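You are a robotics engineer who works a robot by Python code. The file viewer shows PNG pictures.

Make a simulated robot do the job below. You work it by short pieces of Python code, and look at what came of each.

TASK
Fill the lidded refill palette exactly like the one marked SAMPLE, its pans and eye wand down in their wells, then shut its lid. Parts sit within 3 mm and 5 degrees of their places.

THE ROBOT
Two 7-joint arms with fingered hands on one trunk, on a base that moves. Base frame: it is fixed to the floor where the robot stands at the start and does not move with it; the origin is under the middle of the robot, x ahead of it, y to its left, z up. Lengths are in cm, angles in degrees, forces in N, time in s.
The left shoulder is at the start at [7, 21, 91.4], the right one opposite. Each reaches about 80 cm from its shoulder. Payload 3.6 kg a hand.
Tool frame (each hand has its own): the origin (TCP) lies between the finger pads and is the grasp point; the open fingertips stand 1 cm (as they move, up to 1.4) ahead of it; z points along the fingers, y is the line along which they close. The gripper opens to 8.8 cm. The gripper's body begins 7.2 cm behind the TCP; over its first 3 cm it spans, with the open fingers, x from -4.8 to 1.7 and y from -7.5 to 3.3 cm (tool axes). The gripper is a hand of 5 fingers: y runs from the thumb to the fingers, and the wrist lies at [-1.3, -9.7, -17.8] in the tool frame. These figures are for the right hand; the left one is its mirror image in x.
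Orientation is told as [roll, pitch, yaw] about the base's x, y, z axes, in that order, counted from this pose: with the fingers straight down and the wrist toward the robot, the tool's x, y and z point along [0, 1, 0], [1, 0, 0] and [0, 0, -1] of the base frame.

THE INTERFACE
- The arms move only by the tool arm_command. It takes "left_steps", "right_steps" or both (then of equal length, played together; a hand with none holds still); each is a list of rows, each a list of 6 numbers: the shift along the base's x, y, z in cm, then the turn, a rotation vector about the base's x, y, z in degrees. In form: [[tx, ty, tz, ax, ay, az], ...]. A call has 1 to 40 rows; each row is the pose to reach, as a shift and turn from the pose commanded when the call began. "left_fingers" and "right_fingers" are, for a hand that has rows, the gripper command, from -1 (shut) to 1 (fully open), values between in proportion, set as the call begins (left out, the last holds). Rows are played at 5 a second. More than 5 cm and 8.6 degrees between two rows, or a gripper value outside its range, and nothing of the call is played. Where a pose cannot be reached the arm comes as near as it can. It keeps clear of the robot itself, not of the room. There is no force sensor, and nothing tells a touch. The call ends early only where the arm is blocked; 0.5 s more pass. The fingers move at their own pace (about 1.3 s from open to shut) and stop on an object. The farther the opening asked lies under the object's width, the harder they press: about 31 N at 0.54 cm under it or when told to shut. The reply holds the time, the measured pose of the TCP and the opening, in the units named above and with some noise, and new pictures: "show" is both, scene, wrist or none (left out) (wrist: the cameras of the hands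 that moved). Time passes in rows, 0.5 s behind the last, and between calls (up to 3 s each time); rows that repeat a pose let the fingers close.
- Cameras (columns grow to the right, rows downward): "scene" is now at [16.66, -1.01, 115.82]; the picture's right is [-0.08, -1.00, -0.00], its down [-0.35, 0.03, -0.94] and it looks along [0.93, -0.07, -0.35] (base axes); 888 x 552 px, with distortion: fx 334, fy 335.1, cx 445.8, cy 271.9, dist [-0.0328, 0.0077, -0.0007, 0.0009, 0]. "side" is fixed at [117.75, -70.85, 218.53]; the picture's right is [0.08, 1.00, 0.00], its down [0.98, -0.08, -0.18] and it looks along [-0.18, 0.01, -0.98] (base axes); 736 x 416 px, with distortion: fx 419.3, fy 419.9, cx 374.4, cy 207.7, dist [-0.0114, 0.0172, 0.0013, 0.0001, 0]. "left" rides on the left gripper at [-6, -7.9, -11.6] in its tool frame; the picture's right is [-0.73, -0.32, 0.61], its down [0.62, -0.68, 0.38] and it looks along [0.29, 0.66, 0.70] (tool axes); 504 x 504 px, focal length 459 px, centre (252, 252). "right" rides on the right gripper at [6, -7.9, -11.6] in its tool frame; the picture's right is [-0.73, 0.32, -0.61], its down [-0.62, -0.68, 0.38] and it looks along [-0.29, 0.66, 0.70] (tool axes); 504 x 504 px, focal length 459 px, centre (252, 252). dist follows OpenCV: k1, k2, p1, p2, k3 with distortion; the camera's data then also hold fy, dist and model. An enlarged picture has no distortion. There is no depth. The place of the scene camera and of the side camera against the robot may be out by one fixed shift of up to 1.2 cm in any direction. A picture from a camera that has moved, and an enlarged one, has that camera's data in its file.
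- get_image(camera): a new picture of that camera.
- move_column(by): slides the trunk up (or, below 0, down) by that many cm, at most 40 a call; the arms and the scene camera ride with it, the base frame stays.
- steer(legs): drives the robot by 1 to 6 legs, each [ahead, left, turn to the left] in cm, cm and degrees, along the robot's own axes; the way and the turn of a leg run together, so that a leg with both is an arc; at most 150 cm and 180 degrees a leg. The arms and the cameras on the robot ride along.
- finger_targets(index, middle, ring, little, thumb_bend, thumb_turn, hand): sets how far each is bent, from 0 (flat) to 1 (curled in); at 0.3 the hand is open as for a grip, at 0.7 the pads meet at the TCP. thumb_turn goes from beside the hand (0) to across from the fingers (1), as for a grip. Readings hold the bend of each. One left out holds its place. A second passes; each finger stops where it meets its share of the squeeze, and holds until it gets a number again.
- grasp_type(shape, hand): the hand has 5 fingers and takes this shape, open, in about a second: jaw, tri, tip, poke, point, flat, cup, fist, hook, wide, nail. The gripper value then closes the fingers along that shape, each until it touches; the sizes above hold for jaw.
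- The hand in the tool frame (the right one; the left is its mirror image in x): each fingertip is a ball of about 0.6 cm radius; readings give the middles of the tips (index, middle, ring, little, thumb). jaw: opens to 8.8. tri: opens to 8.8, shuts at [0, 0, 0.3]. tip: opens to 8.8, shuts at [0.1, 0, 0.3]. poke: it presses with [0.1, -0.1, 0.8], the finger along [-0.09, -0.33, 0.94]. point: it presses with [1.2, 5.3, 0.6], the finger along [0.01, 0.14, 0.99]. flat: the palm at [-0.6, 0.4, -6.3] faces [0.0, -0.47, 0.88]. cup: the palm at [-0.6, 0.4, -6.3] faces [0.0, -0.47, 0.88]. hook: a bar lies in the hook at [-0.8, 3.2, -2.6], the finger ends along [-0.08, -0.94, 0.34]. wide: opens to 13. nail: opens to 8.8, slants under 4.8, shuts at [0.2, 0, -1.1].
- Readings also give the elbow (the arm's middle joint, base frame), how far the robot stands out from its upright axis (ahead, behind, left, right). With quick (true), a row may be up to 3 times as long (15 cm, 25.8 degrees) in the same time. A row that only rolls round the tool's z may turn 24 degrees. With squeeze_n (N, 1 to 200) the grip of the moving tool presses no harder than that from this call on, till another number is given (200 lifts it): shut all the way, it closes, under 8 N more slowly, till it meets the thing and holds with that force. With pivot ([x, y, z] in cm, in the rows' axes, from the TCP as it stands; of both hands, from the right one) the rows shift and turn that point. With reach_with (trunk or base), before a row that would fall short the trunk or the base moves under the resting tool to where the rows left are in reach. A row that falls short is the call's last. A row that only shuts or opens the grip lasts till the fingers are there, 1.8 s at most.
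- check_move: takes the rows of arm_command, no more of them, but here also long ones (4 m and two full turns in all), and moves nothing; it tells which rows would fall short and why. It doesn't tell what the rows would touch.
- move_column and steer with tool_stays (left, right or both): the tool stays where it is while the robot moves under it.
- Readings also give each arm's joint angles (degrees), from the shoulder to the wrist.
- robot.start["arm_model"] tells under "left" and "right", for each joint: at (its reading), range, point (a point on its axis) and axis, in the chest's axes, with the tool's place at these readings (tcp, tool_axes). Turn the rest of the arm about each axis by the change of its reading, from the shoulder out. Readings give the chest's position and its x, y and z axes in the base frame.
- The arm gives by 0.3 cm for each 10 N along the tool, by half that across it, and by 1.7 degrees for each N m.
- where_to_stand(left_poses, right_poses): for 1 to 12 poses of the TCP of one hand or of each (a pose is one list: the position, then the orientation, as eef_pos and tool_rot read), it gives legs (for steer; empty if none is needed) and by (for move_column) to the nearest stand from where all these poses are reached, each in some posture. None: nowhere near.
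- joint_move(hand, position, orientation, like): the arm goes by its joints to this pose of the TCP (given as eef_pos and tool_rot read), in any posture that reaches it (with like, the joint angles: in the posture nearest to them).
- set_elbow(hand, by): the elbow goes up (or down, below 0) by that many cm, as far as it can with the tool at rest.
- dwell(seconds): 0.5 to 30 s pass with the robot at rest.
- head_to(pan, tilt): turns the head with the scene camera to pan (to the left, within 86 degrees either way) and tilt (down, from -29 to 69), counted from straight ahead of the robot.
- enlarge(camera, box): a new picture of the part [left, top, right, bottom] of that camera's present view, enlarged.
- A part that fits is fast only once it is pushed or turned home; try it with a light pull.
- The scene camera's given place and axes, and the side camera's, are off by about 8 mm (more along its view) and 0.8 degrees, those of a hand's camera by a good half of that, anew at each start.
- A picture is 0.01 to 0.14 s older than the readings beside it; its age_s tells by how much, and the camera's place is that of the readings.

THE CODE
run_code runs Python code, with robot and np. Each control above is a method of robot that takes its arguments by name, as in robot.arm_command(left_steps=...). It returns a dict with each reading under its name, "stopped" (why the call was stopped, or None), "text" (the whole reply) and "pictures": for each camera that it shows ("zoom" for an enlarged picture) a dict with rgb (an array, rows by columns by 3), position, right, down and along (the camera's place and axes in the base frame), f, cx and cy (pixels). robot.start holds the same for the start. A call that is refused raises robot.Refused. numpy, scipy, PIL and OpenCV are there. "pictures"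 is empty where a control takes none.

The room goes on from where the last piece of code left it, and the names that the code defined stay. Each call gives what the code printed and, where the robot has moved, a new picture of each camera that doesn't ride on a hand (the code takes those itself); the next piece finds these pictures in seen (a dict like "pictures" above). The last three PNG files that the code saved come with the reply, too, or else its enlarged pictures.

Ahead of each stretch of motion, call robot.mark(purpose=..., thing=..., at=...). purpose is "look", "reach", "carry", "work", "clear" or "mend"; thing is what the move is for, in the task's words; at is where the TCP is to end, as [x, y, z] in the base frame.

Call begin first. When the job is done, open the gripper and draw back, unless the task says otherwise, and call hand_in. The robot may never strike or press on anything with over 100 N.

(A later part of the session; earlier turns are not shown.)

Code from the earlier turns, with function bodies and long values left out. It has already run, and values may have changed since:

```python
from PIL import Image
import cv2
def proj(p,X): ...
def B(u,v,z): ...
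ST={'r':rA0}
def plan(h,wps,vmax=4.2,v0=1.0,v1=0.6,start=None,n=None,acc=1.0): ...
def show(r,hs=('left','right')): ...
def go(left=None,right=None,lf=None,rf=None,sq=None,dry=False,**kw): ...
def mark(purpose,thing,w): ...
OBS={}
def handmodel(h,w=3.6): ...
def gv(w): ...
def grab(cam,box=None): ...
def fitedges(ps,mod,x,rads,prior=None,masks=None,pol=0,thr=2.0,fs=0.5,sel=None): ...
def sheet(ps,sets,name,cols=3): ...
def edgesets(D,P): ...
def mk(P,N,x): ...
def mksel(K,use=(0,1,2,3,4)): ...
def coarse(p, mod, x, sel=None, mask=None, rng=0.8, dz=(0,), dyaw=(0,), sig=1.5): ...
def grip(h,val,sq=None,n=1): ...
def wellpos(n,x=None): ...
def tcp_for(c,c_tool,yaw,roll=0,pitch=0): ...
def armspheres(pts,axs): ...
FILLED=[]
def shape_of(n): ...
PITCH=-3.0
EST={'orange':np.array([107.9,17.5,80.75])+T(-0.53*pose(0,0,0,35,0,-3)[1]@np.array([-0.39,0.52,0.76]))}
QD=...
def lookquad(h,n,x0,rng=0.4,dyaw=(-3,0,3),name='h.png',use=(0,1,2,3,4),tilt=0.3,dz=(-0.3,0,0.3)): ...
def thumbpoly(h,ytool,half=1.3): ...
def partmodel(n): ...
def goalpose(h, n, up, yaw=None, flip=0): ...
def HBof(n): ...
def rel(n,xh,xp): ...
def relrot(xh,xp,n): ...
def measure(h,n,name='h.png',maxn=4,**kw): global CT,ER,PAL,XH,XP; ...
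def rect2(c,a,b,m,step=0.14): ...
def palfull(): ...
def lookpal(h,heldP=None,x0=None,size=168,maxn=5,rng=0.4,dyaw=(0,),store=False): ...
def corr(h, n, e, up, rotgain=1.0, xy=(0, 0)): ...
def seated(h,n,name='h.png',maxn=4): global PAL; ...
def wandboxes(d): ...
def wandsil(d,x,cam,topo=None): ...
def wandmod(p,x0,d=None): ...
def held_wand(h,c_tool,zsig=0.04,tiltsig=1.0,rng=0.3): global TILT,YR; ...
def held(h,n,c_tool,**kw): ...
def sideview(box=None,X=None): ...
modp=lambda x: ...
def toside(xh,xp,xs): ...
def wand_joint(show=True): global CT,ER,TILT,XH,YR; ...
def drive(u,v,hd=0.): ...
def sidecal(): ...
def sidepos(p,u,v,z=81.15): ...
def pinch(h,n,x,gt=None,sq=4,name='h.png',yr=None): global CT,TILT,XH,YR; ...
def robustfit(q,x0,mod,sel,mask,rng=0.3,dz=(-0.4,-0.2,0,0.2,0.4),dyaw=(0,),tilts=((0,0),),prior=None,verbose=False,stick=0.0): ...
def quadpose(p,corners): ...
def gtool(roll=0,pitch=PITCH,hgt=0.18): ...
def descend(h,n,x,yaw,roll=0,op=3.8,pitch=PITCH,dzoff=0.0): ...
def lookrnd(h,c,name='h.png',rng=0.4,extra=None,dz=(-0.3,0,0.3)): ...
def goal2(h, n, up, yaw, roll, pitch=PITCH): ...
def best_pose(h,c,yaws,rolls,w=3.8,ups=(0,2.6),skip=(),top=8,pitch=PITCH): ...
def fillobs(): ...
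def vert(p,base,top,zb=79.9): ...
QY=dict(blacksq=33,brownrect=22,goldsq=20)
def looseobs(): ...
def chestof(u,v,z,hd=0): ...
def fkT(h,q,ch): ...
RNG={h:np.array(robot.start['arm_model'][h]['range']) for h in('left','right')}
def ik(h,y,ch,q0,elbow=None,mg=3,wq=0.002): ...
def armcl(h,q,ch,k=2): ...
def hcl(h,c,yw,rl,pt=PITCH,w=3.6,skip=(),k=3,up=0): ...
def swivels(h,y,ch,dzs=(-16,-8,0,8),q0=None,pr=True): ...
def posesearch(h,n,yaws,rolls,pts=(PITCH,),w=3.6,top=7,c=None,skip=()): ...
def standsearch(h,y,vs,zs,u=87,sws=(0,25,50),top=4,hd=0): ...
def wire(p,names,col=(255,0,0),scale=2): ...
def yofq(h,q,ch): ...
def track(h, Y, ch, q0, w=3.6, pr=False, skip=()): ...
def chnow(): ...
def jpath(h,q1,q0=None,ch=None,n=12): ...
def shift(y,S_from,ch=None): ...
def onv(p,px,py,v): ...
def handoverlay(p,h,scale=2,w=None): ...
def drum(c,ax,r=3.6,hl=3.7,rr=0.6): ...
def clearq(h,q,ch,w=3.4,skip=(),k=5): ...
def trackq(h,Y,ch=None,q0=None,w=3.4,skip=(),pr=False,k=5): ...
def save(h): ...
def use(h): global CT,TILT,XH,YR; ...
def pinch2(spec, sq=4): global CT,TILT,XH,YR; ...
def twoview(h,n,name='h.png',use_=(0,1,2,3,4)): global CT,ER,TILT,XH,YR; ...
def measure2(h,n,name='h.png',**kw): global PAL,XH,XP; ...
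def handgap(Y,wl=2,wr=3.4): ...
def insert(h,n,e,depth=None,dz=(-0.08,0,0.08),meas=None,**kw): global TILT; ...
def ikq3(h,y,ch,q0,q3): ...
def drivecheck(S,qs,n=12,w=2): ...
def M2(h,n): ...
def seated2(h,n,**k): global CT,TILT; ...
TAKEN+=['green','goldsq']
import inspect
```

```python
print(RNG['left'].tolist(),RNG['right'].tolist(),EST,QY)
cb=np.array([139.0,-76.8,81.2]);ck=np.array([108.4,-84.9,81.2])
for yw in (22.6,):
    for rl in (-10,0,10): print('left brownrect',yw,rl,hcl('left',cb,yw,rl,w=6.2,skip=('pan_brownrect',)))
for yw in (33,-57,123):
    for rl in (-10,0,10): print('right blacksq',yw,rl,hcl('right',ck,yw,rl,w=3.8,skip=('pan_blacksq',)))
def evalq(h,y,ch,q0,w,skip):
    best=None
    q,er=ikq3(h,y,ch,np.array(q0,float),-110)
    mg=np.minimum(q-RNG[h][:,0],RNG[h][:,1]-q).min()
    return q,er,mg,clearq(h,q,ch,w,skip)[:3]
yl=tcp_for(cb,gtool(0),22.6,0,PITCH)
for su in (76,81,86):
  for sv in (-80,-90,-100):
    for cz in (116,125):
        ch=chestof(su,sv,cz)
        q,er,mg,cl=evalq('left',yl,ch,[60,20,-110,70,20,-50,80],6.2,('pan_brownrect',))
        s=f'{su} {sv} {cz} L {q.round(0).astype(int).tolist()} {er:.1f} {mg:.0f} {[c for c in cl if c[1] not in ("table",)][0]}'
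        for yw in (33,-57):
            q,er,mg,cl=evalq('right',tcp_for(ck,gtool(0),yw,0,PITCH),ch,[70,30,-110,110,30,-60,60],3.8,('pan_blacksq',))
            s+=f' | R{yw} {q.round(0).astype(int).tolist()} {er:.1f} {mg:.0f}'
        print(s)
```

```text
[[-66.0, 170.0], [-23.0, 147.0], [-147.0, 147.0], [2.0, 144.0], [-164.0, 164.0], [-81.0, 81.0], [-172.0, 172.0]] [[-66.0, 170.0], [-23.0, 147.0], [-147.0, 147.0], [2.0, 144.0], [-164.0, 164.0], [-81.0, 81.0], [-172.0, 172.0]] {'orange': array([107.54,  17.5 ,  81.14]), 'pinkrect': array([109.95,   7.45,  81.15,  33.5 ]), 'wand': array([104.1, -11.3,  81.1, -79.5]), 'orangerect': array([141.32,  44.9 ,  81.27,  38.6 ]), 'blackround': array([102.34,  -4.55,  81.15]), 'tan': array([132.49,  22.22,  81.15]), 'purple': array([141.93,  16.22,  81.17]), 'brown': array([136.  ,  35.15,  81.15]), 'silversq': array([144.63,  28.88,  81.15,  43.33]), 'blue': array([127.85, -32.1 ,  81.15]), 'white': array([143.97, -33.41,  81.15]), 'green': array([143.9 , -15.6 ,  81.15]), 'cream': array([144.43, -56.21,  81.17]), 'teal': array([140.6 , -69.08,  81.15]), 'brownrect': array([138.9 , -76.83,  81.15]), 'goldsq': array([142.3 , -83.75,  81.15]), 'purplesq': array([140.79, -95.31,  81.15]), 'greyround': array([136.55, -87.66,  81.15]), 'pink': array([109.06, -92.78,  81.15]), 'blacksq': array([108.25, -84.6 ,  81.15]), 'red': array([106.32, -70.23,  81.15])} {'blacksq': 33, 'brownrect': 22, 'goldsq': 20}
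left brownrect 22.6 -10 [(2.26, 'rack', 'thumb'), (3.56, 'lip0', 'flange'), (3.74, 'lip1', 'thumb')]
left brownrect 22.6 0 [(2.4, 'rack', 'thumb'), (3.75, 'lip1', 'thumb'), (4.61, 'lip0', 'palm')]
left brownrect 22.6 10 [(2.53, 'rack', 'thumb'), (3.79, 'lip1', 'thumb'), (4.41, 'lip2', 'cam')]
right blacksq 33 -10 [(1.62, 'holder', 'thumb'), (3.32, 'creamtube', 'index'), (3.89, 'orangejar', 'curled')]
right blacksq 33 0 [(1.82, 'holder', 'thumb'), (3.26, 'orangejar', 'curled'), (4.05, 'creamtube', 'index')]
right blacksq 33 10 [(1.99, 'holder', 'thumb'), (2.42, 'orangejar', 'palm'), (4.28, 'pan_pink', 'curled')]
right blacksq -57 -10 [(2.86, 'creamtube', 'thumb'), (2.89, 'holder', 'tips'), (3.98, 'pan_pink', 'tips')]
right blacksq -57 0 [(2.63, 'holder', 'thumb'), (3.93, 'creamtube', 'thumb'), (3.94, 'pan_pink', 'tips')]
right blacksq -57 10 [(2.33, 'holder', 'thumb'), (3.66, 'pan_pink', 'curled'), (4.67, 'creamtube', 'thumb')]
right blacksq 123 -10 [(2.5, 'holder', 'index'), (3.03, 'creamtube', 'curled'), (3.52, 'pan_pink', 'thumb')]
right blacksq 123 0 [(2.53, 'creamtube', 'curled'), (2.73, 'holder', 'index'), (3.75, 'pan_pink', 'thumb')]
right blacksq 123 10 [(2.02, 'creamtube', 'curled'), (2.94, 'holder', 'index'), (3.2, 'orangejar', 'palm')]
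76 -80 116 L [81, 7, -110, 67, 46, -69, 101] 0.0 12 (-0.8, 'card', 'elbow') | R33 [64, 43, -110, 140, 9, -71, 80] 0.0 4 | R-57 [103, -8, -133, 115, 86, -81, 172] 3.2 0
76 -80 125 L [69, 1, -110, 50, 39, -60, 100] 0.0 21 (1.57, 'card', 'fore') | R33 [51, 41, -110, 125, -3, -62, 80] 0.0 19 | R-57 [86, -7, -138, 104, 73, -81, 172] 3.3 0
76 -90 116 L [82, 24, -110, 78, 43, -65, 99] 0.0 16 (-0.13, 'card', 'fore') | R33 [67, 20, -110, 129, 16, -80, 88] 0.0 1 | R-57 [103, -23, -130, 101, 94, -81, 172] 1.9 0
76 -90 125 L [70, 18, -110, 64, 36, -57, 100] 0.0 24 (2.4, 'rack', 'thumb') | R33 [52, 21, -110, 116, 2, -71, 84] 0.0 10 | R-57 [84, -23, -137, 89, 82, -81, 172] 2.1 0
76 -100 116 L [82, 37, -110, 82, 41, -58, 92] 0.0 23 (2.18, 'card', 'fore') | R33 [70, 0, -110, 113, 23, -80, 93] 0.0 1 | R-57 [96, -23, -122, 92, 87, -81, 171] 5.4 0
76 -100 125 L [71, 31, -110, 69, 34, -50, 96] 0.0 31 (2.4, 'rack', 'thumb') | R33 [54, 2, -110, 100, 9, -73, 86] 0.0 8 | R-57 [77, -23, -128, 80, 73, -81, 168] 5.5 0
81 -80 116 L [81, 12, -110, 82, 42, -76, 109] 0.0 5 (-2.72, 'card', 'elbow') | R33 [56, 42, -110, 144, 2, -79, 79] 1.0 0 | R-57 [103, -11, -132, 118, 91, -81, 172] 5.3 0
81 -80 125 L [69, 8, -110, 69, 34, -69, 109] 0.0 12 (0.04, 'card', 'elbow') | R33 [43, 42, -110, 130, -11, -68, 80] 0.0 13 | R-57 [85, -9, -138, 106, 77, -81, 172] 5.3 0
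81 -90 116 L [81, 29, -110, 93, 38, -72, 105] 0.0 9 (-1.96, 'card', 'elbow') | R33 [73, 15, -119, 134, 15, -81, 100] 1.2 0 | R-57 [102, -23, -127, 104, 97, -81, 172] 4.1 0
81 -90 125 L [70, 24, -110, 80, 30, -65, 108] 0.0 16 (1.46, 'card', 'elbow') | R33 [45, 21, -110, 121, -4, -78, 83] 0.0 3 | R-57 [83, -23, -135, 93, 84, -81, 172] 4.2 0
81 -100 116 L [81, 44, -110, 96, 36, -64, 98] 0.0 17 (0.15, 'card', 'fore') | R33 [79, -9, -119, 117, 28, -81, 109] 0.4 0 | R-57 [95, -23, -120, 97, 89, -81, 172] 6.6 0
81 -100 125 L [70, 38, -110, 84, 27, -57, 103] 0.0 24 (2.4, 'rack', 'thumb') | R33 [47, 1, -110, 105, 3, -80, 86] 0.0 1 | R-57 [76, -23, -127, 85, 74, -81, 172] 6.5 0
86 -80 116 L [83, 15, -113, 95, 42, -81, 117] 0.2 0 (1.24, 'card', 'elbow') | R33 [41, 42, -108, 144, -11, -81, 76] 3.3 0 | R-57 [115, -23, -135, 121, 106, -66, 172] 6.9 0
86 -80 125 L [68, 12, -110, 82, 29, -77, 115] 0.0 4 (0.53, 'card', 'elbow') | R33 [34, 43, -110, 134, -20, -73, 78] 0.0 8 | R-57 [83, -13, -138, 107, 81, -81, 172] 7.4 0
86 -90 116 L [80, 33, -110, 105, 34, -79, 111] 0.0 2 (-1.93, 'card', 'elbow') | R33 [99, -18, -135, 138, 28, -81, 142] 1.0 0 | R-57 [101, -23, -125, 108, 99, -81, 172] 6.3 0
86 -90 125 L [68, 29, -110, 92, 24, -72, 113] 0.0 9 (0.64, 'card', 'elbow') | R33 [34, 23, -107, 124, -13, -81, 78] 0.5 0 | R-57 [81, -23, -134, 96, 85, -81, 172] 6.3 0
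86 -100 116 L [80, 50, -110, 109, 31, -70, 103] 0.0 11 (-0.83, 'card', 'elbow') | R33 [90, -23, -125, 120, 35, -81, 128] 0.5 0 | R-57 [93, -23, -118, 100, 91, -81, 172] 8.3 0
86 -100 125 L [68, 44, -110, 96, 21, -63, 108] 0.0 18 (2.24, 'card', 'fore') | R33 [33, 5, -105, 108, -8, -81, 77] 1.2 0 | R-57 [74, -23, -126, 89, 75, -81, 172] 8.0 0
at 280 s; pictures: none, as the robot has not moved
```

```python
S=chestof(75,-95,125.8);c0=chnow()
wl=[(124.0,12.15,85.5,-50,5,-3),(124.8,15,93,-42,4,-3),(128,24,102.5,-10,2,-3),(132,31,106,20,0,-3)]
Y=go(left=wl,dry=True,v0=0.7)
ql=trackq('left',Y['left'],w=3.1,skip=('in_green',),pr=True);qr=np.array(ST['r']['right_joint angles'])
drivecheck(S,{'left':ql,'right':qr},n=40,w=3.2)
yl0=yofq('left',ql,S);yr0=yofq('right',qr,S);print(yl0,yr0)
hl=tcp_for(cb+[0,0,2.6],gtool(0),22.6,0,PITCH);hr=tcp_for(ck+[0,0,2.6],gtool(0),33,0,PITCH)
wl2=[(137.5,-76.8,97,22,0,-3),(hl[0],hl[1],89,22.6,0,-3),hl]
wr2=[(121,-110,104,52,0,-3),(111,-91,98,38,0,-3),(hr[0],hr[1],90,33,0,-3),hr]
Yl=plan('left',wl2,start=yl0);Yr=plan('right',wr2,start=yr0);print(len(Yl),len(Yr))
trackq('left',Yl,S,ql,w=6.2,skip=('pan_brownrect',),pr=True);trackq('right',Yr,S,qr,w=3.8,skip=('pan_blacksq',),pr=True)
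```

```text
16 rows; every row is in reach
0 [124.   12.2  83.  -50.    5.1  -2.9] [63, 24, -100, 85, 38, -34, 35] 0.0 [(0.65, 'in_goldsq', 'tips'), (1.53, 'in_brown', 'tips'), (1.81, 'in_white', 'tips')]
1 [124.   12.2  84.7 -50.    5.   -3. ] [65, 25, -100, 87, 39, -36, 35] 0.0 [(1.96, 'in_goldsq', 'tips'), (2.61, 'in_brown', 'tips'), (2.8, 'in_white', 'tips')]
2 [124.1  12.4  87.2 -49.4   4.9  -3. ] [67, 26, -99, 91, 41, -39, 35] 0.0 [(4.45, 'in_goldsq', 'tips'), (4.84, 'in_brown', 'tips'), (5.05, 'in_white', 'tips')]
3 [124.4  13.6  90.5 -45.9   4.4  -3. ] [70, 29, -97, 96, 42, -43, 38] 0.0 [(7.89, 'in_goldsq', 'tips'), (7.89, 'jar', 'tips'), (7.92, 'in_brown', 'tips')]
4 [125.   15.6  94.  -40.1   3.8  -3. ] [73, 33, -95, 101, 44, -49, 43] 0.0 [(9.0, 'palette', 'tips'), (9.0, 'table', 'tips'), (10.11, 'jar', 'tips')]
5 [125.7  17.7  96.8 -33.1   3.3  -3. ] [75, 36, -92, 104, 44, -54, 48] 0.0 [(9.0, 'palette', 'tips'), (9.0, 'table', 'tips'), (10.88, 'lidL', 'curled')]
6 [126.3  19.7  99.  -26.1   2.9  -3. ] [77, 38, -91, 106, 44, -59, 53] 0.0 [(9.0, 'palette', 'tips'), (9.0, 'table', 'tips'), (11.44, 'lidT', 'curled')]
7 [127.   21.6 100.7 -19.2   2.5  -3. ] [78, 39, -89, 107, 45, -63, 57] 0.0 [(9.0, 'palette', 'tips'), (9.0, 'table', 'tips'), (12.07, 'lidT', 'index')]
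8 [127.8  23.4 102.1 -12.2   2.1  -3. ] [79, 40, -88, 107, 45, -68, 62] 0.0 [(9.0, 'palette', 'tips'), (9.0, 'table', 'tips'), (12.96, 'lidT', 'tips')]
9 [128.6  25.2 103.3  -5.2   1.7  -3. ] [80, 41, -87, 107, 45, -71, 66] 0.0 [(9.0, 'palette', 'tips'), (9.0, 'table', 'tips'), (14.09, 'lidT', 'tips')]
10 [129.4  26.9 104.3   1.7   1.2  -3. ] [81, 41, -86, 105, 45, -75, 70] 0.0 [(9.0, 'palette', 'tips'), (9.0, 'table', 'tips'), (15.42, 'lidT', 'tips')]
11 [130.3  28.4 105.1   8.1   0.8  -3. ] [82, 41, -85, 103, 45, -78, 73] 0.0 [(9.0, 'palette', 'tips'), (9.0, 'table', 'tips'), (15.2, 'wall', 'index')]
12 [131.   29.5 105.6  13.    0.5  -3. ] [83, 41, -86, 102, 46, -80, 76] 0.0 [(9.0, 'palette', 'tips'), (9.0, 'table', 'tips'), (14.53, 'wall', 'index')]
13 [131.5  30.3 105.9  16.7   0.2  -3. ] [86, 41, -89, 100, 47, -80, 80] 0.0 [(9.0, 'palette', 'tips'), (9.0, 'table', 'tips'), (14.03, 'wall', 'index')]
14 [131.9  30.8 106.   19.    0.1  -3. ] [87, 40, -91, 99, 48, -80, 82] 0.0 [(9.0, 'palette', 'tips'), (9.0, 'table', 'tips'), (13.72, 'wall', 'index')]
15 [132.  31. 106.  20.  -0.  -3.] [88, 40, -92, 99, 48, -80, 83] 0.0 [(9.0, 'palette', 'tips'), (9.0, 'table', 'tips'), (13.59, 'wall', 'index')]
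left 16 worst [(0.65, 'in_goldsq', 'tips', 0), (1.53, 'in_brown', 'tips', 0), (1.81, 'in_white', 'tips', 0), (3.17, 'palette', 'curled', 0), (4.43, 'in_tan', 'tips', 0)] end q [88, 40, -92, 99, 48, -80, 83] [104.  52. 125.]
left while driving [(6.25, 'board', 'tips'), (6.27, 'board', 'tips'), (6.3, 'board', 'tips')]
right while driving [(4.69, 'card', 'thumb'), (4.77, 'card', 'thumb'), (4.78, 'card', 'thumb')]
[135.45 -77.13 106.16  19.78  -0.11  -3.14] [ 127.14 -122.01  105.26   59.8    -0.07   -3.18]
10 17
0 [135.7 -77.1 105.3  20.1  -0.1  -3.1] [87, 40, -92, 98, 48, -79, 83] 0.0 [(8.83, 'wall', 'index'), (9.0, 'palette', 'tips'), (9.0, 'table', 'tips')]
1 [136.1 -77.  103.6  20.6  -0.1  -3.1] [86, 39, -93, 96, 46, -78, 84] 0.0 [(8.43, 'wall', 'index'), (9.0, 'palette', 'tips'), (9.0, 'table', 'tips')]
2 [136.7 -76.9 101.   21.3  -0.   -3. ] [83, 38, -94, 93, 44, -76, 85] 0.0 [(7.85, 'wall', 'index'), (9.0, 'palette', 'tips'), (9.0, 'table', 'tips')]
3 [137.4 -76.8  97.5  21.9  -0.   -3. ] [80, 36, -96, 89, 41, -72, 87] 0.0 [(7.13, 'wall', 'index'), (7.57, 'board', 'curled'), (9.0, 'palette', 'tips')]
4 [138.3 -76.8  93.8  22.3   0.   -3. ] [77, 33, -97, 83, 39, -68, 88] 0.0 [(6.29, 'wall', 'index'), (7.0, 'board', 'palm'), (7.09, 'card', 'fore')]
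5 [138.9 -76.8  90.5  22.6   0.   -3. ] [73, 31, -98, 77, 36, -64, 89] 0.0 [(5.31, 'lip1', 'tips'), (5.5, 'card', 'fore'), (5.64, 'wall', 'index')]
6 [139.  -76.8  87.9  22.6   0.   -3. ] [71, 29, -98, 73, 35, -62, 90] 0.0 [(4.35, 'lip1', 'tips'), (4.43, 'card', 'fore'), (5.19, 'lip0', 'tips')]
7 [139.  -76.8  85.9  22.6   0.   -3. ] [69, 27, -99, 70, 33, -59, 91] 0.0 [(3.8, 'lip1', 'thumb'), (3.86, 'card', 'fore'), (4.21, 'rack', 'tips')]
8 [139.  -76.8  84.7  22.6   0.   -3. ] [68, 26, -99, 68, 33, -58, 91] 0.0 [(3.43, 'rack', 'tips'), (3.63, 'card', 'fore'), (3.75, 'lip1', 'thumb')]
9 [139.  -76.8  84.1  22.6   0.   -3. ] [67, 26, -99, 67, 32, -57, 91] 0.0 [(3.17, 'rack', 'tips'), (3.56, 'card', 'fore'), (3.75, 'lip1', 'thumb')]
left 10 worst [(3.17, 'rack', 'tips', 9), (3.56, 'card', 'fore', 9), (3.75, 'lip1', 'thumb', 8), (4.78, 'lip0', 'thumb', 8), (5.55, 'wall', 'index', 6)] end q [67, 26, -99, 67, 32, -57, 91] [108. -63. 114.]
0 [ 126.7 -121.2  105.2   59.3   -0.1   -3.2] [101, 67, -110, 99, 118, -46, -41] 0.0 [(9.0, 'palette', 'tips'), (9.0, 'table', 'tips'), (11.17, 'bin', 'tips')]
1 [ 125.8 -119.4  105.1   58.2   -0.    -3.1] [102, 67, -112, 104, 114, -43, -34] 0.0 [(9.0, 'palette', 'tips'), (9.0, 'table', 'tips'), (11.08, 'bin', 'tips')]
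2 [ 124.5 -116.9  104.9   56.6   -0.    -3.1] [103, 67, -113, 110, 107, -40, -23] 0.0 [(9.0, 'palette', 'tips'), (9.0, 'table', 'tips'), (10.86, 'bin', 'tips')]
3 [ 122.8 -113.5  104.5   54.3   -0.    -3. ] [104, 65, -115, 116, 95, -37, -7] 0.0 [(9.0, 'palette', 'tips'), (9.0, 'table', 'tips'), (10.45, 'bin', 'tips')]
4 [ 120.9 -109.9  104.    51.9    0.    -3. ] [103, 62, -115, 123, 80, -36, 12] 0.0 [(9.0, 'palette', 'tips'), (9.0, 'table', 'tips'), (9.94, 'bin', 'tips')]
5 [ 119.1 -106.4  103.4   49.5    0.    -3. ] [99, 58, -112, 128, 65, -39, 31] 0.0 [(9.0, 'palette', 'tips'), (9.0, 'table', 'tips'), (9.32, 'bin', 'tips')]
6 [ 117.2 -102.9  102.6   46.9    0.    -3. ] [95, 53, -109, 132, 54, -45, 47] 0.0 [(8.64, 'bin', 'tips'), (9.0, 'palette', 'tips'), (9.0, 'table', 'tips')]
7 [115.3 -99.4 101.6  44.4   0.   -3. ] [90, 46, -106, 134, 45, -53, 60] 0.0 [(8.9, 'bin', 'tips'), (9.0, 'palette', 'tips'), (9.0, 'table', 'tips')]
8 [113.5 -96.  100.5  41.9   0.   -3. ] [86, 38, -105, 135, 38, -61, 70] 0.0 [(9.0, 'palette', 'tips'), (9.0, 'table', 'tips'), (10.25, 'bin', 'tips')]
9 [111.8 -92.6  98.9  39.3   0.   -3. ] [82, 30, -105, 134, 33, -69, 78] 0.0 [(9.0, 'palette', 'tips'), (9.0, 'table', 'tips'), (11.04, 'greenbottle', 'tips')]
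10 [110.3 -89.5  96.9  36.8   0.   -3. ] [78, 21, -105, 130, 28, -75, 83] 0.0 [(9.0, 'palette', 'tips'), (9.0, 'table', 'tips'), (10.08, 'orangejar', 'tips')]
11 [109.2 -86.7  94.2  34.5   0.   -3. ] [73, 14, -107, 125, 24, -78, 87] 0.0 [(8.31, 'orangejar', 'tips'), (9.0, 'palette', 'tips'), (9.0, 'table', 'tips')]
12 [108.5 -85.   91.   33.1   0.   -3. ] [69, 10, -109, 120, 20, -79, 90] 0.0 [(6.47, 'creamtube', 'tips'), (6.97, 'orangejar', 'tips'), (8.15, 'bluecap', 'tips')]
13 [108.4 -84.9  88.2  33.    0.   -3. ] [66, 10, -112, 116, 16, -76, 91] 0.0 [(4.87, 'creamtube', 'tips'), (5.6, 'orangejar', 'curled'), (5.75, 'holder', 'tips')]
14 [108.4 -84.9  86.   33.    0.   -3. ] [64, 9, -114, 113, 13, -74, 91] 0.0 [(3.93, 'holder', 'tips'), (4.26, 'orangejar', 'curled'), (4.36, 'creamtube', 'index')]
15 [108.4 -84.9  84.7  33.    0.   -3. ] [63, 9, -115, 111, 12, -73, 92] 0.0 [(2.94, 'holder', 'tips'), (3.74, 'orangejar', 'curled'), (4.23, 'creamtube', 'index')]
16 [108.4 -84.9  84.1  33.    0.   -3. ] [62, 9, -115, 110, 11, -72, 92] 0.0 [(2.6, 'holder', 'tips'), (3.53, 'orangejar', 'curled'), (4.17, 'creamtube', 'index')]
right 17 worst [(2.6, 'holder', 'tips', 16), (3.53, 'orangejar', 'curled', 16), (4.17, 'creamtube', 'index', 16), (5.64, 'pan_pink', 'tips', 16), (6.07, 'table', 'curled', 16)] end q [62, 9, -115, 110, 11, -72, 92] [ 109. -118.  111.]
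at 280 s; pictures: scene, side
```

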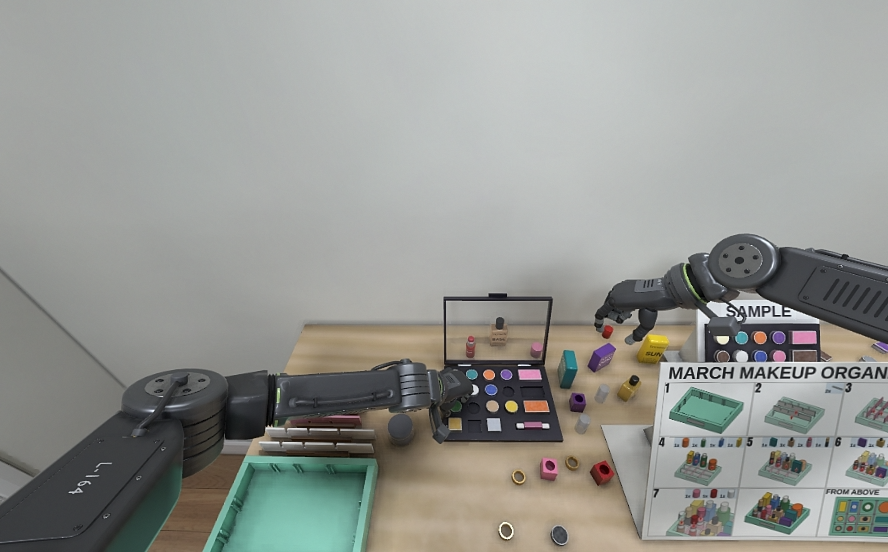

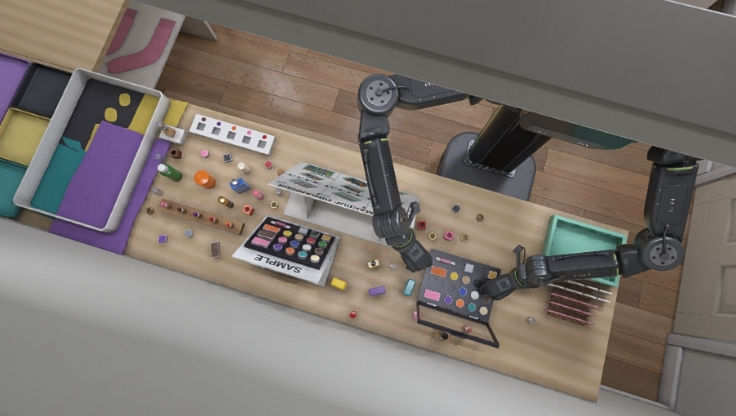

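```python
for su,sv,cz in ((75,-95,125.8),(75,-99,125.8),(74,-102,125.8),(75,-99,129)):
    ch=chestof(su,sv,cz)
    for q3 in(-100,-115):
        q,er=ikq3('left',yl,ch,np.array([60,20,-110,70,20,-50,80.]),q3);q2,er2=ikq3('right',tcp_for(ck,gtool(0),33,0,PITCH),ch,np.array([60,10,-110,110,10,-70,90.]),q3)
        print(su,sv,cz,q3,q.round(0).tolist(),round(er,2),[c for c in clearq('left',q,ch,6.2,('pan_brownrect',),k=20) if c[1]=='card'],q2.round(0).tolist(),round(er2,2),clearq('right',q2,ch,3.8,('pan_blacksq',))[:2])
```

```text
75 -95 125.8 -100 [65.0, 24.0, -100.0, 62.0, 31.0, -54.0, 92.0] 0.0 [(3.63, 'card', 'fore')] [43.0, 14.0, -100.0, 106.0, 2.0, -71.0, 74.0] 0.0 [(1.82, 'holder', 'thumb'), (3.26, 'bin', 'fore')]
75 -95 125.8 -115 [72.0, 21.0, -115.0, 62.0, 38.0, -50.0, 100.0] 0.0 [(5.13, 'card', 'fore')] [58.0, 9.0, -115.0, 106.0, 8.0, -69.0, 91.0] 0.0 [(1.82, 'holder', 'thumb'), (3.26, 'orangejar', 'curled')]
75 -99 125.8 -100 [65.0, 28.0, -100.0, 63.0, 31.0, -51.0, 90.0] 0.0 [(4.93, 'card', 'fore')] [44.0, 6.0, -100.0, 99.0, 4.0, -71.0, 74.0] 0.0 [(1.82, 'holder', 'thumb'), (3.19, 'bin', 'fore')]
75 -99 125.8 -115 [72.0, 26.0, -115.0, 63.0, 38.0, -47.0, 98.0] 0.0 [(6.23, 'card', 'fore')] [58.0, 2.0, -115.0, 99.0, 11.0, -69.0, 91.0] 0.0 [(1.82, 'holder', 'thumb'), (3.26, 'orangejar', 'curled')]
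74 -102 125.8 -100 [65.0, 30.0, -100.0, 59.0, 34.0, -46.0, 86.0] 0.0 [(6.84, 'card', 'fore')] [45.0, 1.0, -100.0, 93.0, 6.0, -70.0, 74.0] 0.0 [(1.82, 'holder', 'thumb'), (3.26, 'orangejar', 'curled')]
74 -102 125.8 -115 [72.0, 28.0, -115.0, 59.0, 40.0, -42.0, 94.0] 0.0 [(7.86, 'card', 'fore')] [59.0, -4.0, -115.0, 93.0, 14.0, -67.0, 91.0] 0.0 [(1.82, 'holder', 'thumb'), (3.26, 'orangejar', 'curled')]
75 -99 129 -100 [61.0, 25.0, -100.0, 55.0, 30.0, -46.0, 90.0] 0.0 [(6.52, 'card', 'fore')] [40.0, 6.0, -100.0, 94.0, 0.0, -67.0, 74.0] 0.0 [(1.82, 'holder', 'thumb'), (3.26, 'orangejar', 'curled')]
75 -99 129 -115 [68.0, 23.0, -115.0, 55.0, 36.0, -43.0, 98.0] 0.0 [(7.73, 'card', 'fore')] [53.0, 2.0, -115.0, 94.0, 7.0, -66.0, 90.0] 0.0 [(1.82, 'holder', 'thumb'), (3.26, 'orangejar', 'curled')]
at 280 s; pictures: none, as the robot has not moved
```

```python
S=chestof(75,-99,125.8)
wl=[(124.0,12.15,85.5,-50,5,-3),(124.8,15,93,-43,4,-3),(128,25,102.5,-18,2,-3),(131,34,106,5,0,-3)]
Y=go(left=wl,dry=True,v0=0.7);ql=trackq('left',Y['left'],w=3.1,skip=('in_green',))
mark('clear','green round pan',wl[-1])
r=go(left=wl,v0=0.7)
drivecheck(S,{h:np.array(ST['r'][h+'_joint angles']) for h in('left','right')},n=40,w=3.2)
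p=robot.get_image(camera='right')['pictures']['right'];z=robot.enlarge(camera='scene',box=[420,280,600,460])
```

```text
14 rows; every row is in reach
left 14 worst [(0.65, 'in_goldsq', 'tips', 0), (1.53, 'in_brown', 'tips', 0), (1.82, 'in_white', 'tips', 0), (3.18, 'palette', 'curled', 0), (4.43, 'in_tan', 'tips', 0)] end q [83, 50, -86, 103, 50, -70, 64] [100.  56. 123.]
left [131.02  33.95 106.04   4.99   0.04  -2.86] w 2.98 elbow [100.07  55.98 123.49] q [84.1, 49.9, -86.4, 103.4, 50.5, -70.0, 64.5]
t 283.9 chest [ 71.8   13.13 125.7 ] stopped None
left while driving [(6.83, 'board', 'tips'), (6.87, 'board', 'tips'), (6.9, 'board', 'tips')]
right while driving [(4.56, 'card', 'thumb'), (4.65, 'card', 'thumb'), (4.72, 'card', 'thumb')]
at 284 s; pictures: scene, side, 1692_zoom.png
```

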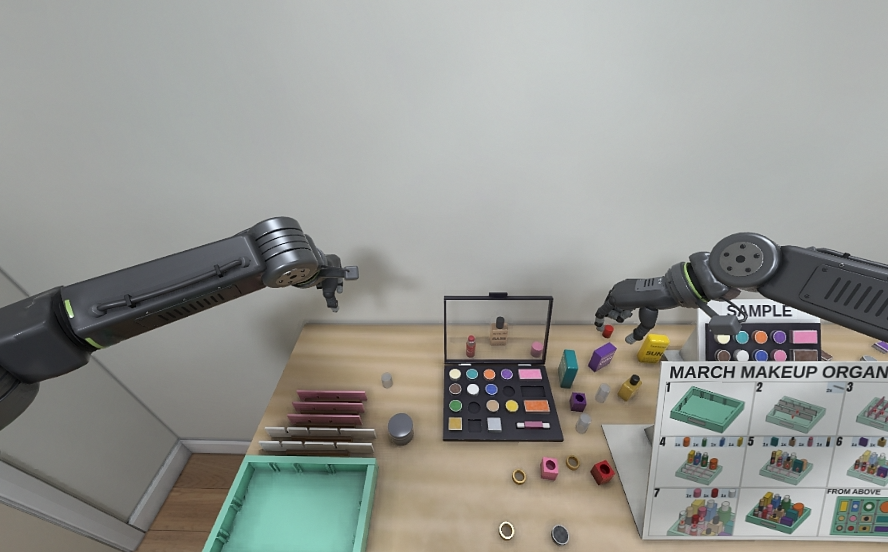

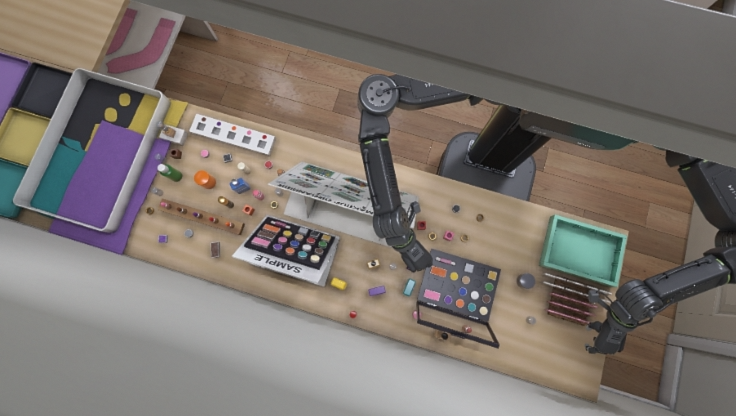

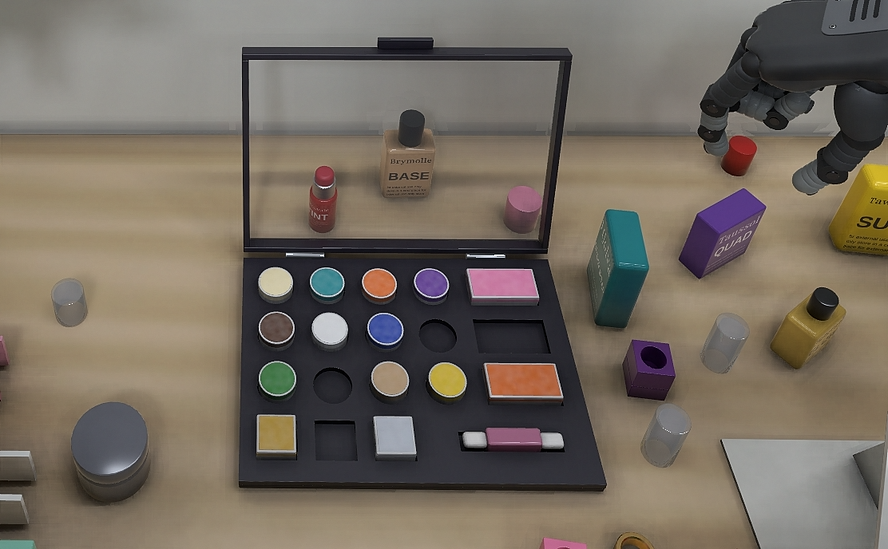

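```python
mark('reach','brown rectangular pan',(134.4,-78,106))
r=drive(75,-99);show(r,['left','right'])
z=robot.enlarge(camera='scene',box=[220,300,560,552])
```

```text
leg [3.23, -112.13, -0.23] base [ 74.13 -98.25   0.  ] -0.89 t 290.1 None
left [133.98 -78.39 105.96   3.83  -0.04  -2.96] w 2.98 elbow [103.54 -56.1  123.45] q [84.1, 50.0, -86.4, 103.4, 50.5, -70.0, 64.5]
right [ 125.95 -126.07  105.07   58.92    0.16   -3.  ] w 3.22 elbow [  94.42 -146.86  127.51] q [100.6, 67.4, -109.5, 97.3, 119.6, -47.3, -43.4]
t 290.1 chest [ 74.38 -98.25 125.66] stopped None
at 290 s; pictures: scene, side, 1697_zoom.png
```

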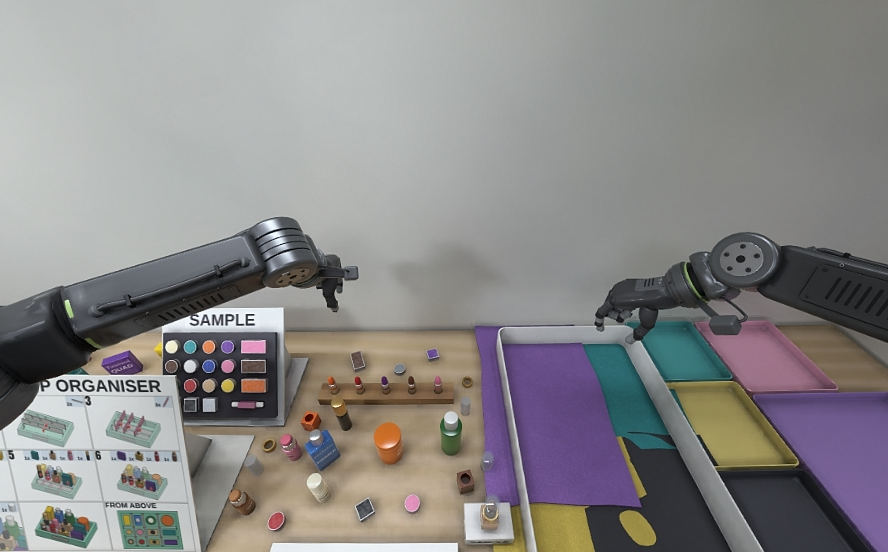

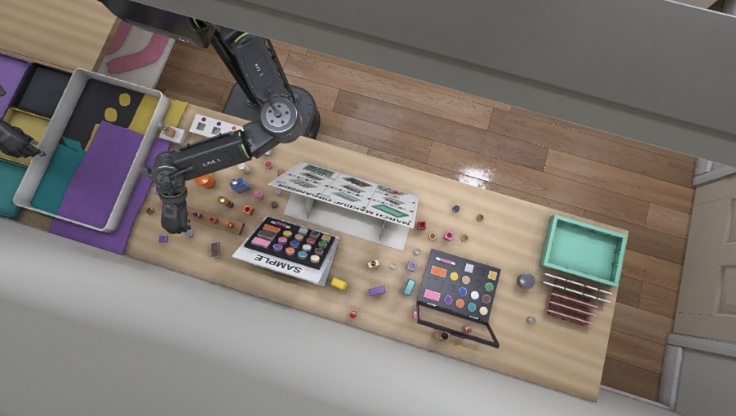

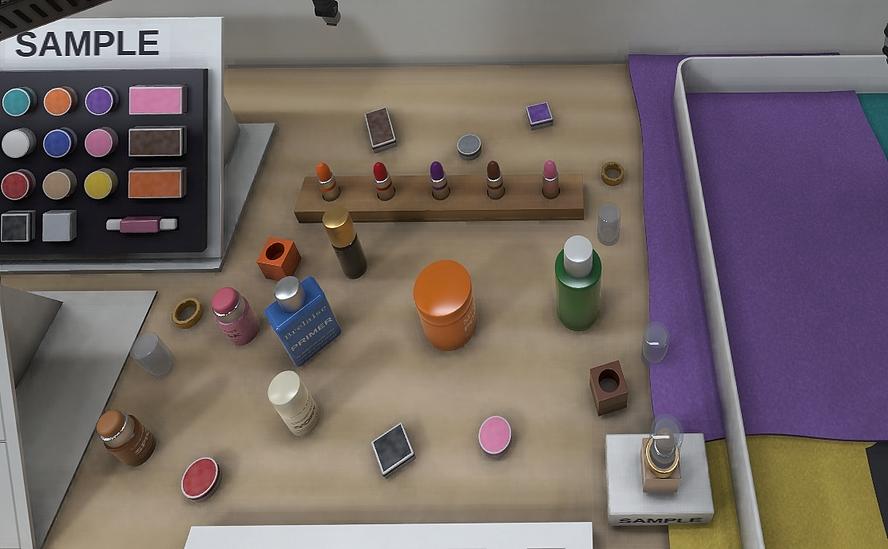

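```python
def lookscene(n,x0,rng=1.0,dyaw=(-6,-3,0,3,6),cam='scene'):
    P,N,K=partmodel(n);mod=lambda x:mk(P,N,x);x0=np.r_[x0[:4],0,0]
    p=grab(cam);c=proj(p,B(*x0[:3])[None])[0];w=30
    q=robot.enlarge(camera=cam,box=[int(c[0]-w*1.6),int(min(c[1]+w,551)-2*w),int(c[0]+w*1.6),int(min(c[1]+w,551))])['pictures']['zoom']
    m=np.zeros(q['rgb'].shape[:2],bool);use=(0,1)
    x=coarse(q,mod,x0,mksel(K,use),m,rng,(0,),dyaw if shape_of(n)!='round' else (0,),sig=2.5)
    x,D,st=fitedges([q],mod,x,(4,3,2),sel=mksel(K,use),masks=[m],prior=lambda x:np.r_[(x[2]-x0[2])/0.02,x[4:]/0.05,(x[3]*10 if shape_of(n)=='round' else 0)],thr=1);print(n,x,st)
    return x,q,edgesets(D,mod(x)[0])[0]
o=[lookscene('blacksq',[108.4,-84.9,81.2,33]),lookscene('pink',[109.1,-92.8,81.2,0]),lookscene('red',[106.3,-70.2,81.2,0]),lookscene('brownrect',[139,-76.8,81.2,-67.4])]
ims=[]
for x,q,s in o:
    im=q['rgb'].copy()
    P,N,K=partmodel('blacksq' if len(ims)==0 else 'brownrect' if len(ims)==3 else 'pink')
    for a in proj(q,mk(P,N,x)[0][np.isin(K,(0,1))]): cv2.circle(im,(int(round(a[0])),int(round(a[1]))),1,(0,255,0),-1)
    ims.append(im)
Image.fromarray(np.vstack([np.hstack(ims[:2]),np.hstack(ims[2:])])).resize((1300,810)).save('z0.png')
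Image.fromarray(grab('left')['rgb']).save('h.png')
```

```text
blacksq [109.04 -85.08  81.18  31.72  -0.     0.02] (75, 75, 0.23)
pink [109.79 -93.08  81.23   0.     0.01  -0.03] (101, 101, 0.36)
red [107.15 -70.68  81.2   -0.     0.    -0.  ] (48, 25, 0.86)
brownrect [139.43 -77.63  81.2  -59.65   0.01  -0.  ] (52, 33, 0.73)
at 290 s; pictures: z0.png, h.png
```

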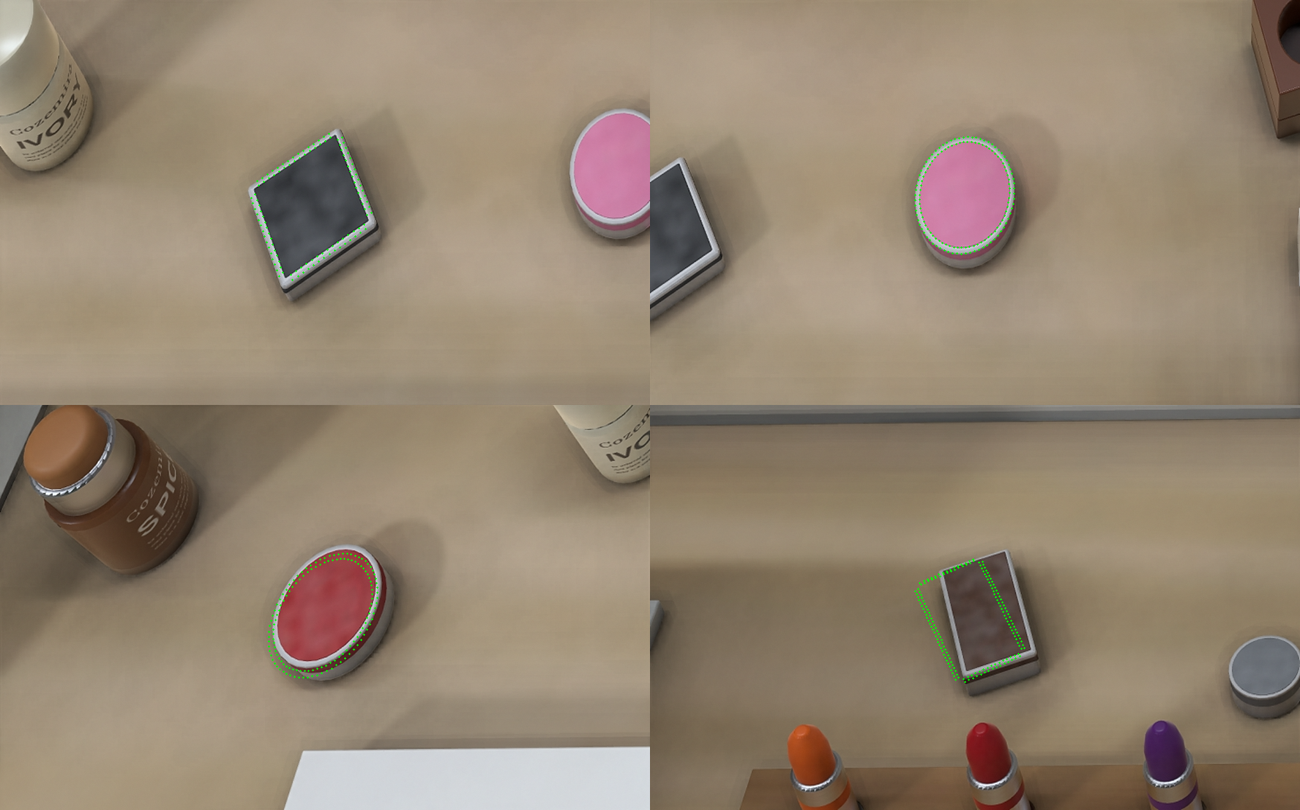

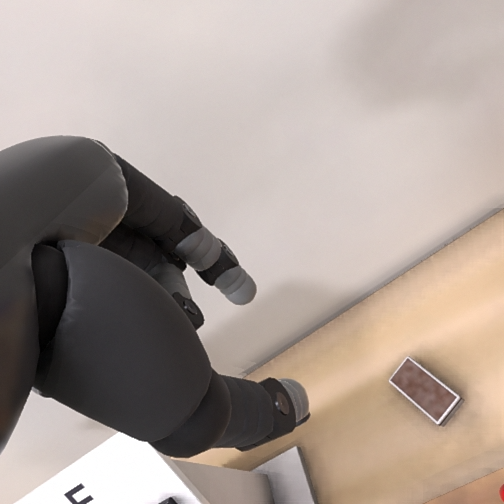

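```python
xb,q,s=lookquad('left','brownrect',[139,-76.8,81.2,-67.4],rng=0.9,dz=(0,))
cb=np.array([xb[0],xb[1],81.2]);ck=np.array([108.45,-84.6,81.2])
ywb=xb[3]+90
hl=tcp_for(cb+[0,0,2.6],gtool(0),ywb,0,PITCH);hr=tcp_for(ck+[0,0,2.6],gtool(0),32,0,PITCH)
wl2=[(137.3,-77.2,98,15,0,-3),(hl[0],hl[1],89,ywb,0,-3),hl]
wr2=[(120,-112,104,52,0,-3),(111,-91,98,38,0,-3),(hr[0],hr[1],90,32,0,-3),hr]
Y=go(left=wl2,right=wr2,dry=True)
trackq('left',Y['left'],w=6.2,skip=('pan_brownrect',));trackq('right',Y['right'],w=3.8,skip=('pan_blacksq',));handgap(Y,6.2,3.8);print(hl,hr,QD)
```

```text
brownrect [139.14 -76.81  81.07 -67.42   0.39  -0.14] (148, 145, 0.15)
18 rows; every row is in reach
left 18 worst [(3.29, 'rack', 'tips', 17), (3.88, 'lip1', 'thumb', 15), (4.57, 'card', 'fore', 15), (4.9, 'lip0', 'thumb', 15), (5.41, 'wall', 'index', 11)] end q [64, 30, -93, 66, 31, -55, 85] [107. -65. 113.]
right 18 worst [(2.62, 'holder', 'tips', 17), (3.56, 'orangejar', 'curled', 17), (3.92, 'creamtube', 'index', 17), (5.92, 'pan_pink', 'tips', 17), (6.07, 'table', 'curled', 17)] end q [64, 1, -115, 103, 15, -71, 93] [ 108. -118.  111.]
gap between hands 12.9 12
(np.float64(139.13097945075936), np.float64(-76.81142602719594), np.float64(84.12036148650215), np.float64(22.57674734412926), np.float64(0.0), np.float64(-3.0)) (np.float64(108.44474601348811), np.float64(-84.60328305514662), np.float64(84.12036148650215), np.float64(32.0), np.float64(0.0), np.float64(-3.0)) {'rect': {'a': 2.6, 'b': 5.0, 'i0': 0.15, 'i1': 0.03552307192587143, 'b0': 0.242455583555192, 'b1': 0.481698371049419, 'H': 1.2007829347460166}, 'sq': {'a': 2.6, 'b': 2.6, 'i0': 0.15, 'i1': 0.03552307192587143, 'b0': 0.242455583555192, 'b1': 0.481698371049419, 'H': 1.2007829347460166}}
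at 290 s; pictures: scene, side, h.png
```

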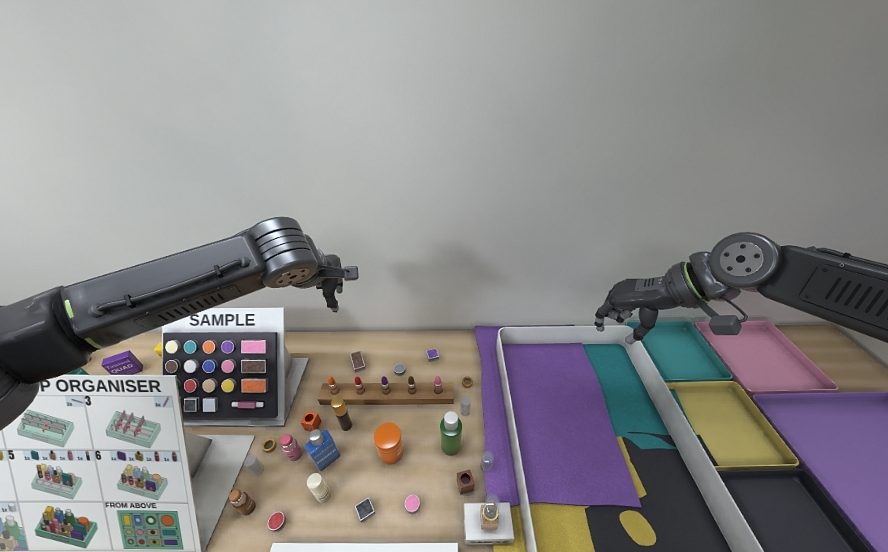

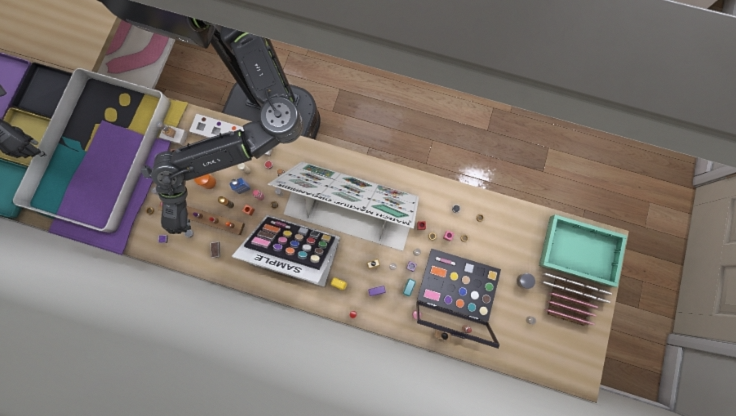

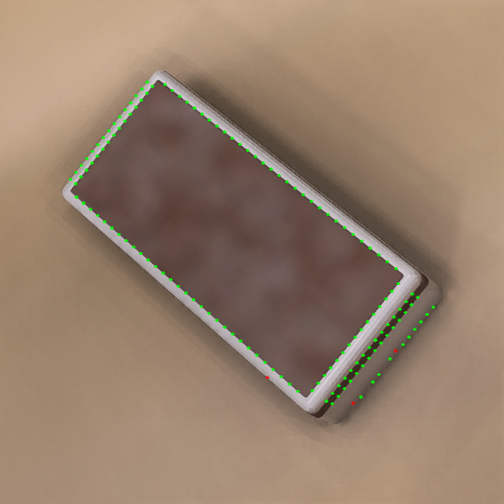

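```python
for rl in (0,5,10):
    print(rl,hcl('left',wellpos('brownrect')+[0,0,0.85],-90,rl,w=6.0),hcl('right',wellpos('blacksq')+[0,0,0.85],0,rl,w=3.3))
for su,sv in ((72,13),(78,5),(84,0),(84,-8),(78,-5)):
    ch=chestof(su,sv,125.7)
    q,er=ikq3('left',tcp_for(wellpos('brownrect')+[0,0,0.85],gtool(0),-90,0,PITCH),ch,np.array([65,23,-100,85,60,-34,0.]),-105)
    q2,er2=ikq3('right',tcp_for(wellpos('blacksq')+[0,0,0.85],gtool(0),0,0,PITCH),ch,np.array([71,19,-117,97,21,-65,112.]),-115)
    print(su,sv,'L',q.round(0).tolist(),round(er,2),'R',q2.round(0).tolist(),round(er2,2),[c for c in clearq('right',q2,ch,3.3,k=30) if c[1]=='card'])
```

```text
0 [(2.13, 'tealbox', 'index'), (2.17, 'in_pinkrect', 'tips'), (2.2, 'in_orangerect', 'tips')] [(2.12, 'in_goldsq', 'tips'), (2.13, 'in_silversq', 'tips'), (2.36, 'in_green', 'tips')]
5 [(2.18, 'in_orangerect', 'tips'), (2.19, 'in_pinkrect', 'tips'), (2.2, 'tealbox', 'index')] [(2.11, 'in_silversq', 'tips'), (2.14, 'in_goldsq', 'tips'), (2.34, 'in_tan', 'tips')]
10 [(2.14, 'in_yellow', 'tips'), (2.15, 'in_orangerect', 'tips'), (2.21, 'in_pinkrect', 'tips')] [(2.09, 'in_silversq', 'tips'), (2.16, 'in_goldsq', 'tips'), (2.22, 'in_tan', 'curled')]
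72 13 L [63.0, -22.0, -105.0, 11.0, 134.0, -43.0, -80.0] 2.61 R [69.0, 24.0, -115.0, 100.0, 18.0, -67.0, 107.0] 0.0 [(6.29, 'card', 'fore')]
78 5 L [67.0, 5.0, -105.0, 57.0, 116.0, -35.0, -59.0] 0.0 R [65.0, 11.0, -115.0, 100.0, 19.0, -80.0, 113.0] 0.0 [(1.37, 'card', 'elbow')]
84 0 L [66.0, 20.0, -105.0, 82.0, 96.0, -30.0, -40.0] 0.0 R [73.0, -4.0, -127.0, 101.0, 29.0, -81.0, 129.0] 0.78 [(2.81, 'card', 'elbow')]
84 -8 L [66.0, 33.0, -105.0, 88.0, 103.0, -30.0, -52.0] 0.0 R [68.0, -17.0, -123.0, 84.0, 33.0, -81.0, 123.0] 0.48 [(0.71, 'card', 'elbow')]
78 -5 L [68.0, 21.0, -105.0, 69.0, 119.0, -35.0, -65.0] 0.0 R [65.0, -7.0, -115.0, 82.0, 26.0, -79.0, 112.0] 0.0 [(1.63, 'card', 'elbow')]
at 290 s; pictures: none, as the robot has not moved
```

```python
mark('reach','brown rectangular pan and black square pan',hl)
r=go(left=wl2,right=wr2,lf=gv(6.2),rf=gv(3.8))
xb,qb,sb=lookquad('left','brownrect',[xb[0],xb[1],81.2,xb[3]],rng=0.4,name=None)
xk,qk,sk=lookquad('right','blacksq',[108.45,-84.6,81.2,32],rng=0.8,name=None)
sheet([grab('left'),qb,grab('right'),qk],[[],sb,[],sk],'h.png',cols=2)
print(r['left_fingertips'],r['right_fingertips'])
```

```text
left [139.19 -76.86  84.32  22.34   0.03  -2.89] w 6.71 elbow [106.58 -64.64 113.76] q [64.5, 30.8, -92.7, 67.6, 30.8, -56.1, 85.3]
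right [108.54 -84.77  84.05  32.09   0.01  -3.02] w 3.73 elbow [ 108.17 -117.6   111.62] q [65.8, 0.7, -116.8, 103.5, 16.2, -70.6, 95.1]
t 294.9 chest [ 74.4  -98.1  125.61] stopped None
brownrect [139.23 -76.87  81.32 -67.38   0.02   0.14] (242, 242, 0.1)
blacksq [108.29 -84.22  81.14  32.47   0.08   0.14] (164, 156, 0.14)
[[-0.07, 3.84, 0.47], [0.7, -0.25, -4.03], [2.09, -0.66, -4.65], [3.08, -0.66, -5.2], [0.01, -3.95, 0.3]] [[0.01, 2.53, 0.3], [-0.63, -0.25, -3.95], [-2.09, -0.58, -4.65], [-3.06, -0.71, -5.2], [0.01, -2.59, 0.28]]
at 295 s; pictures: scene, side, h.png
```

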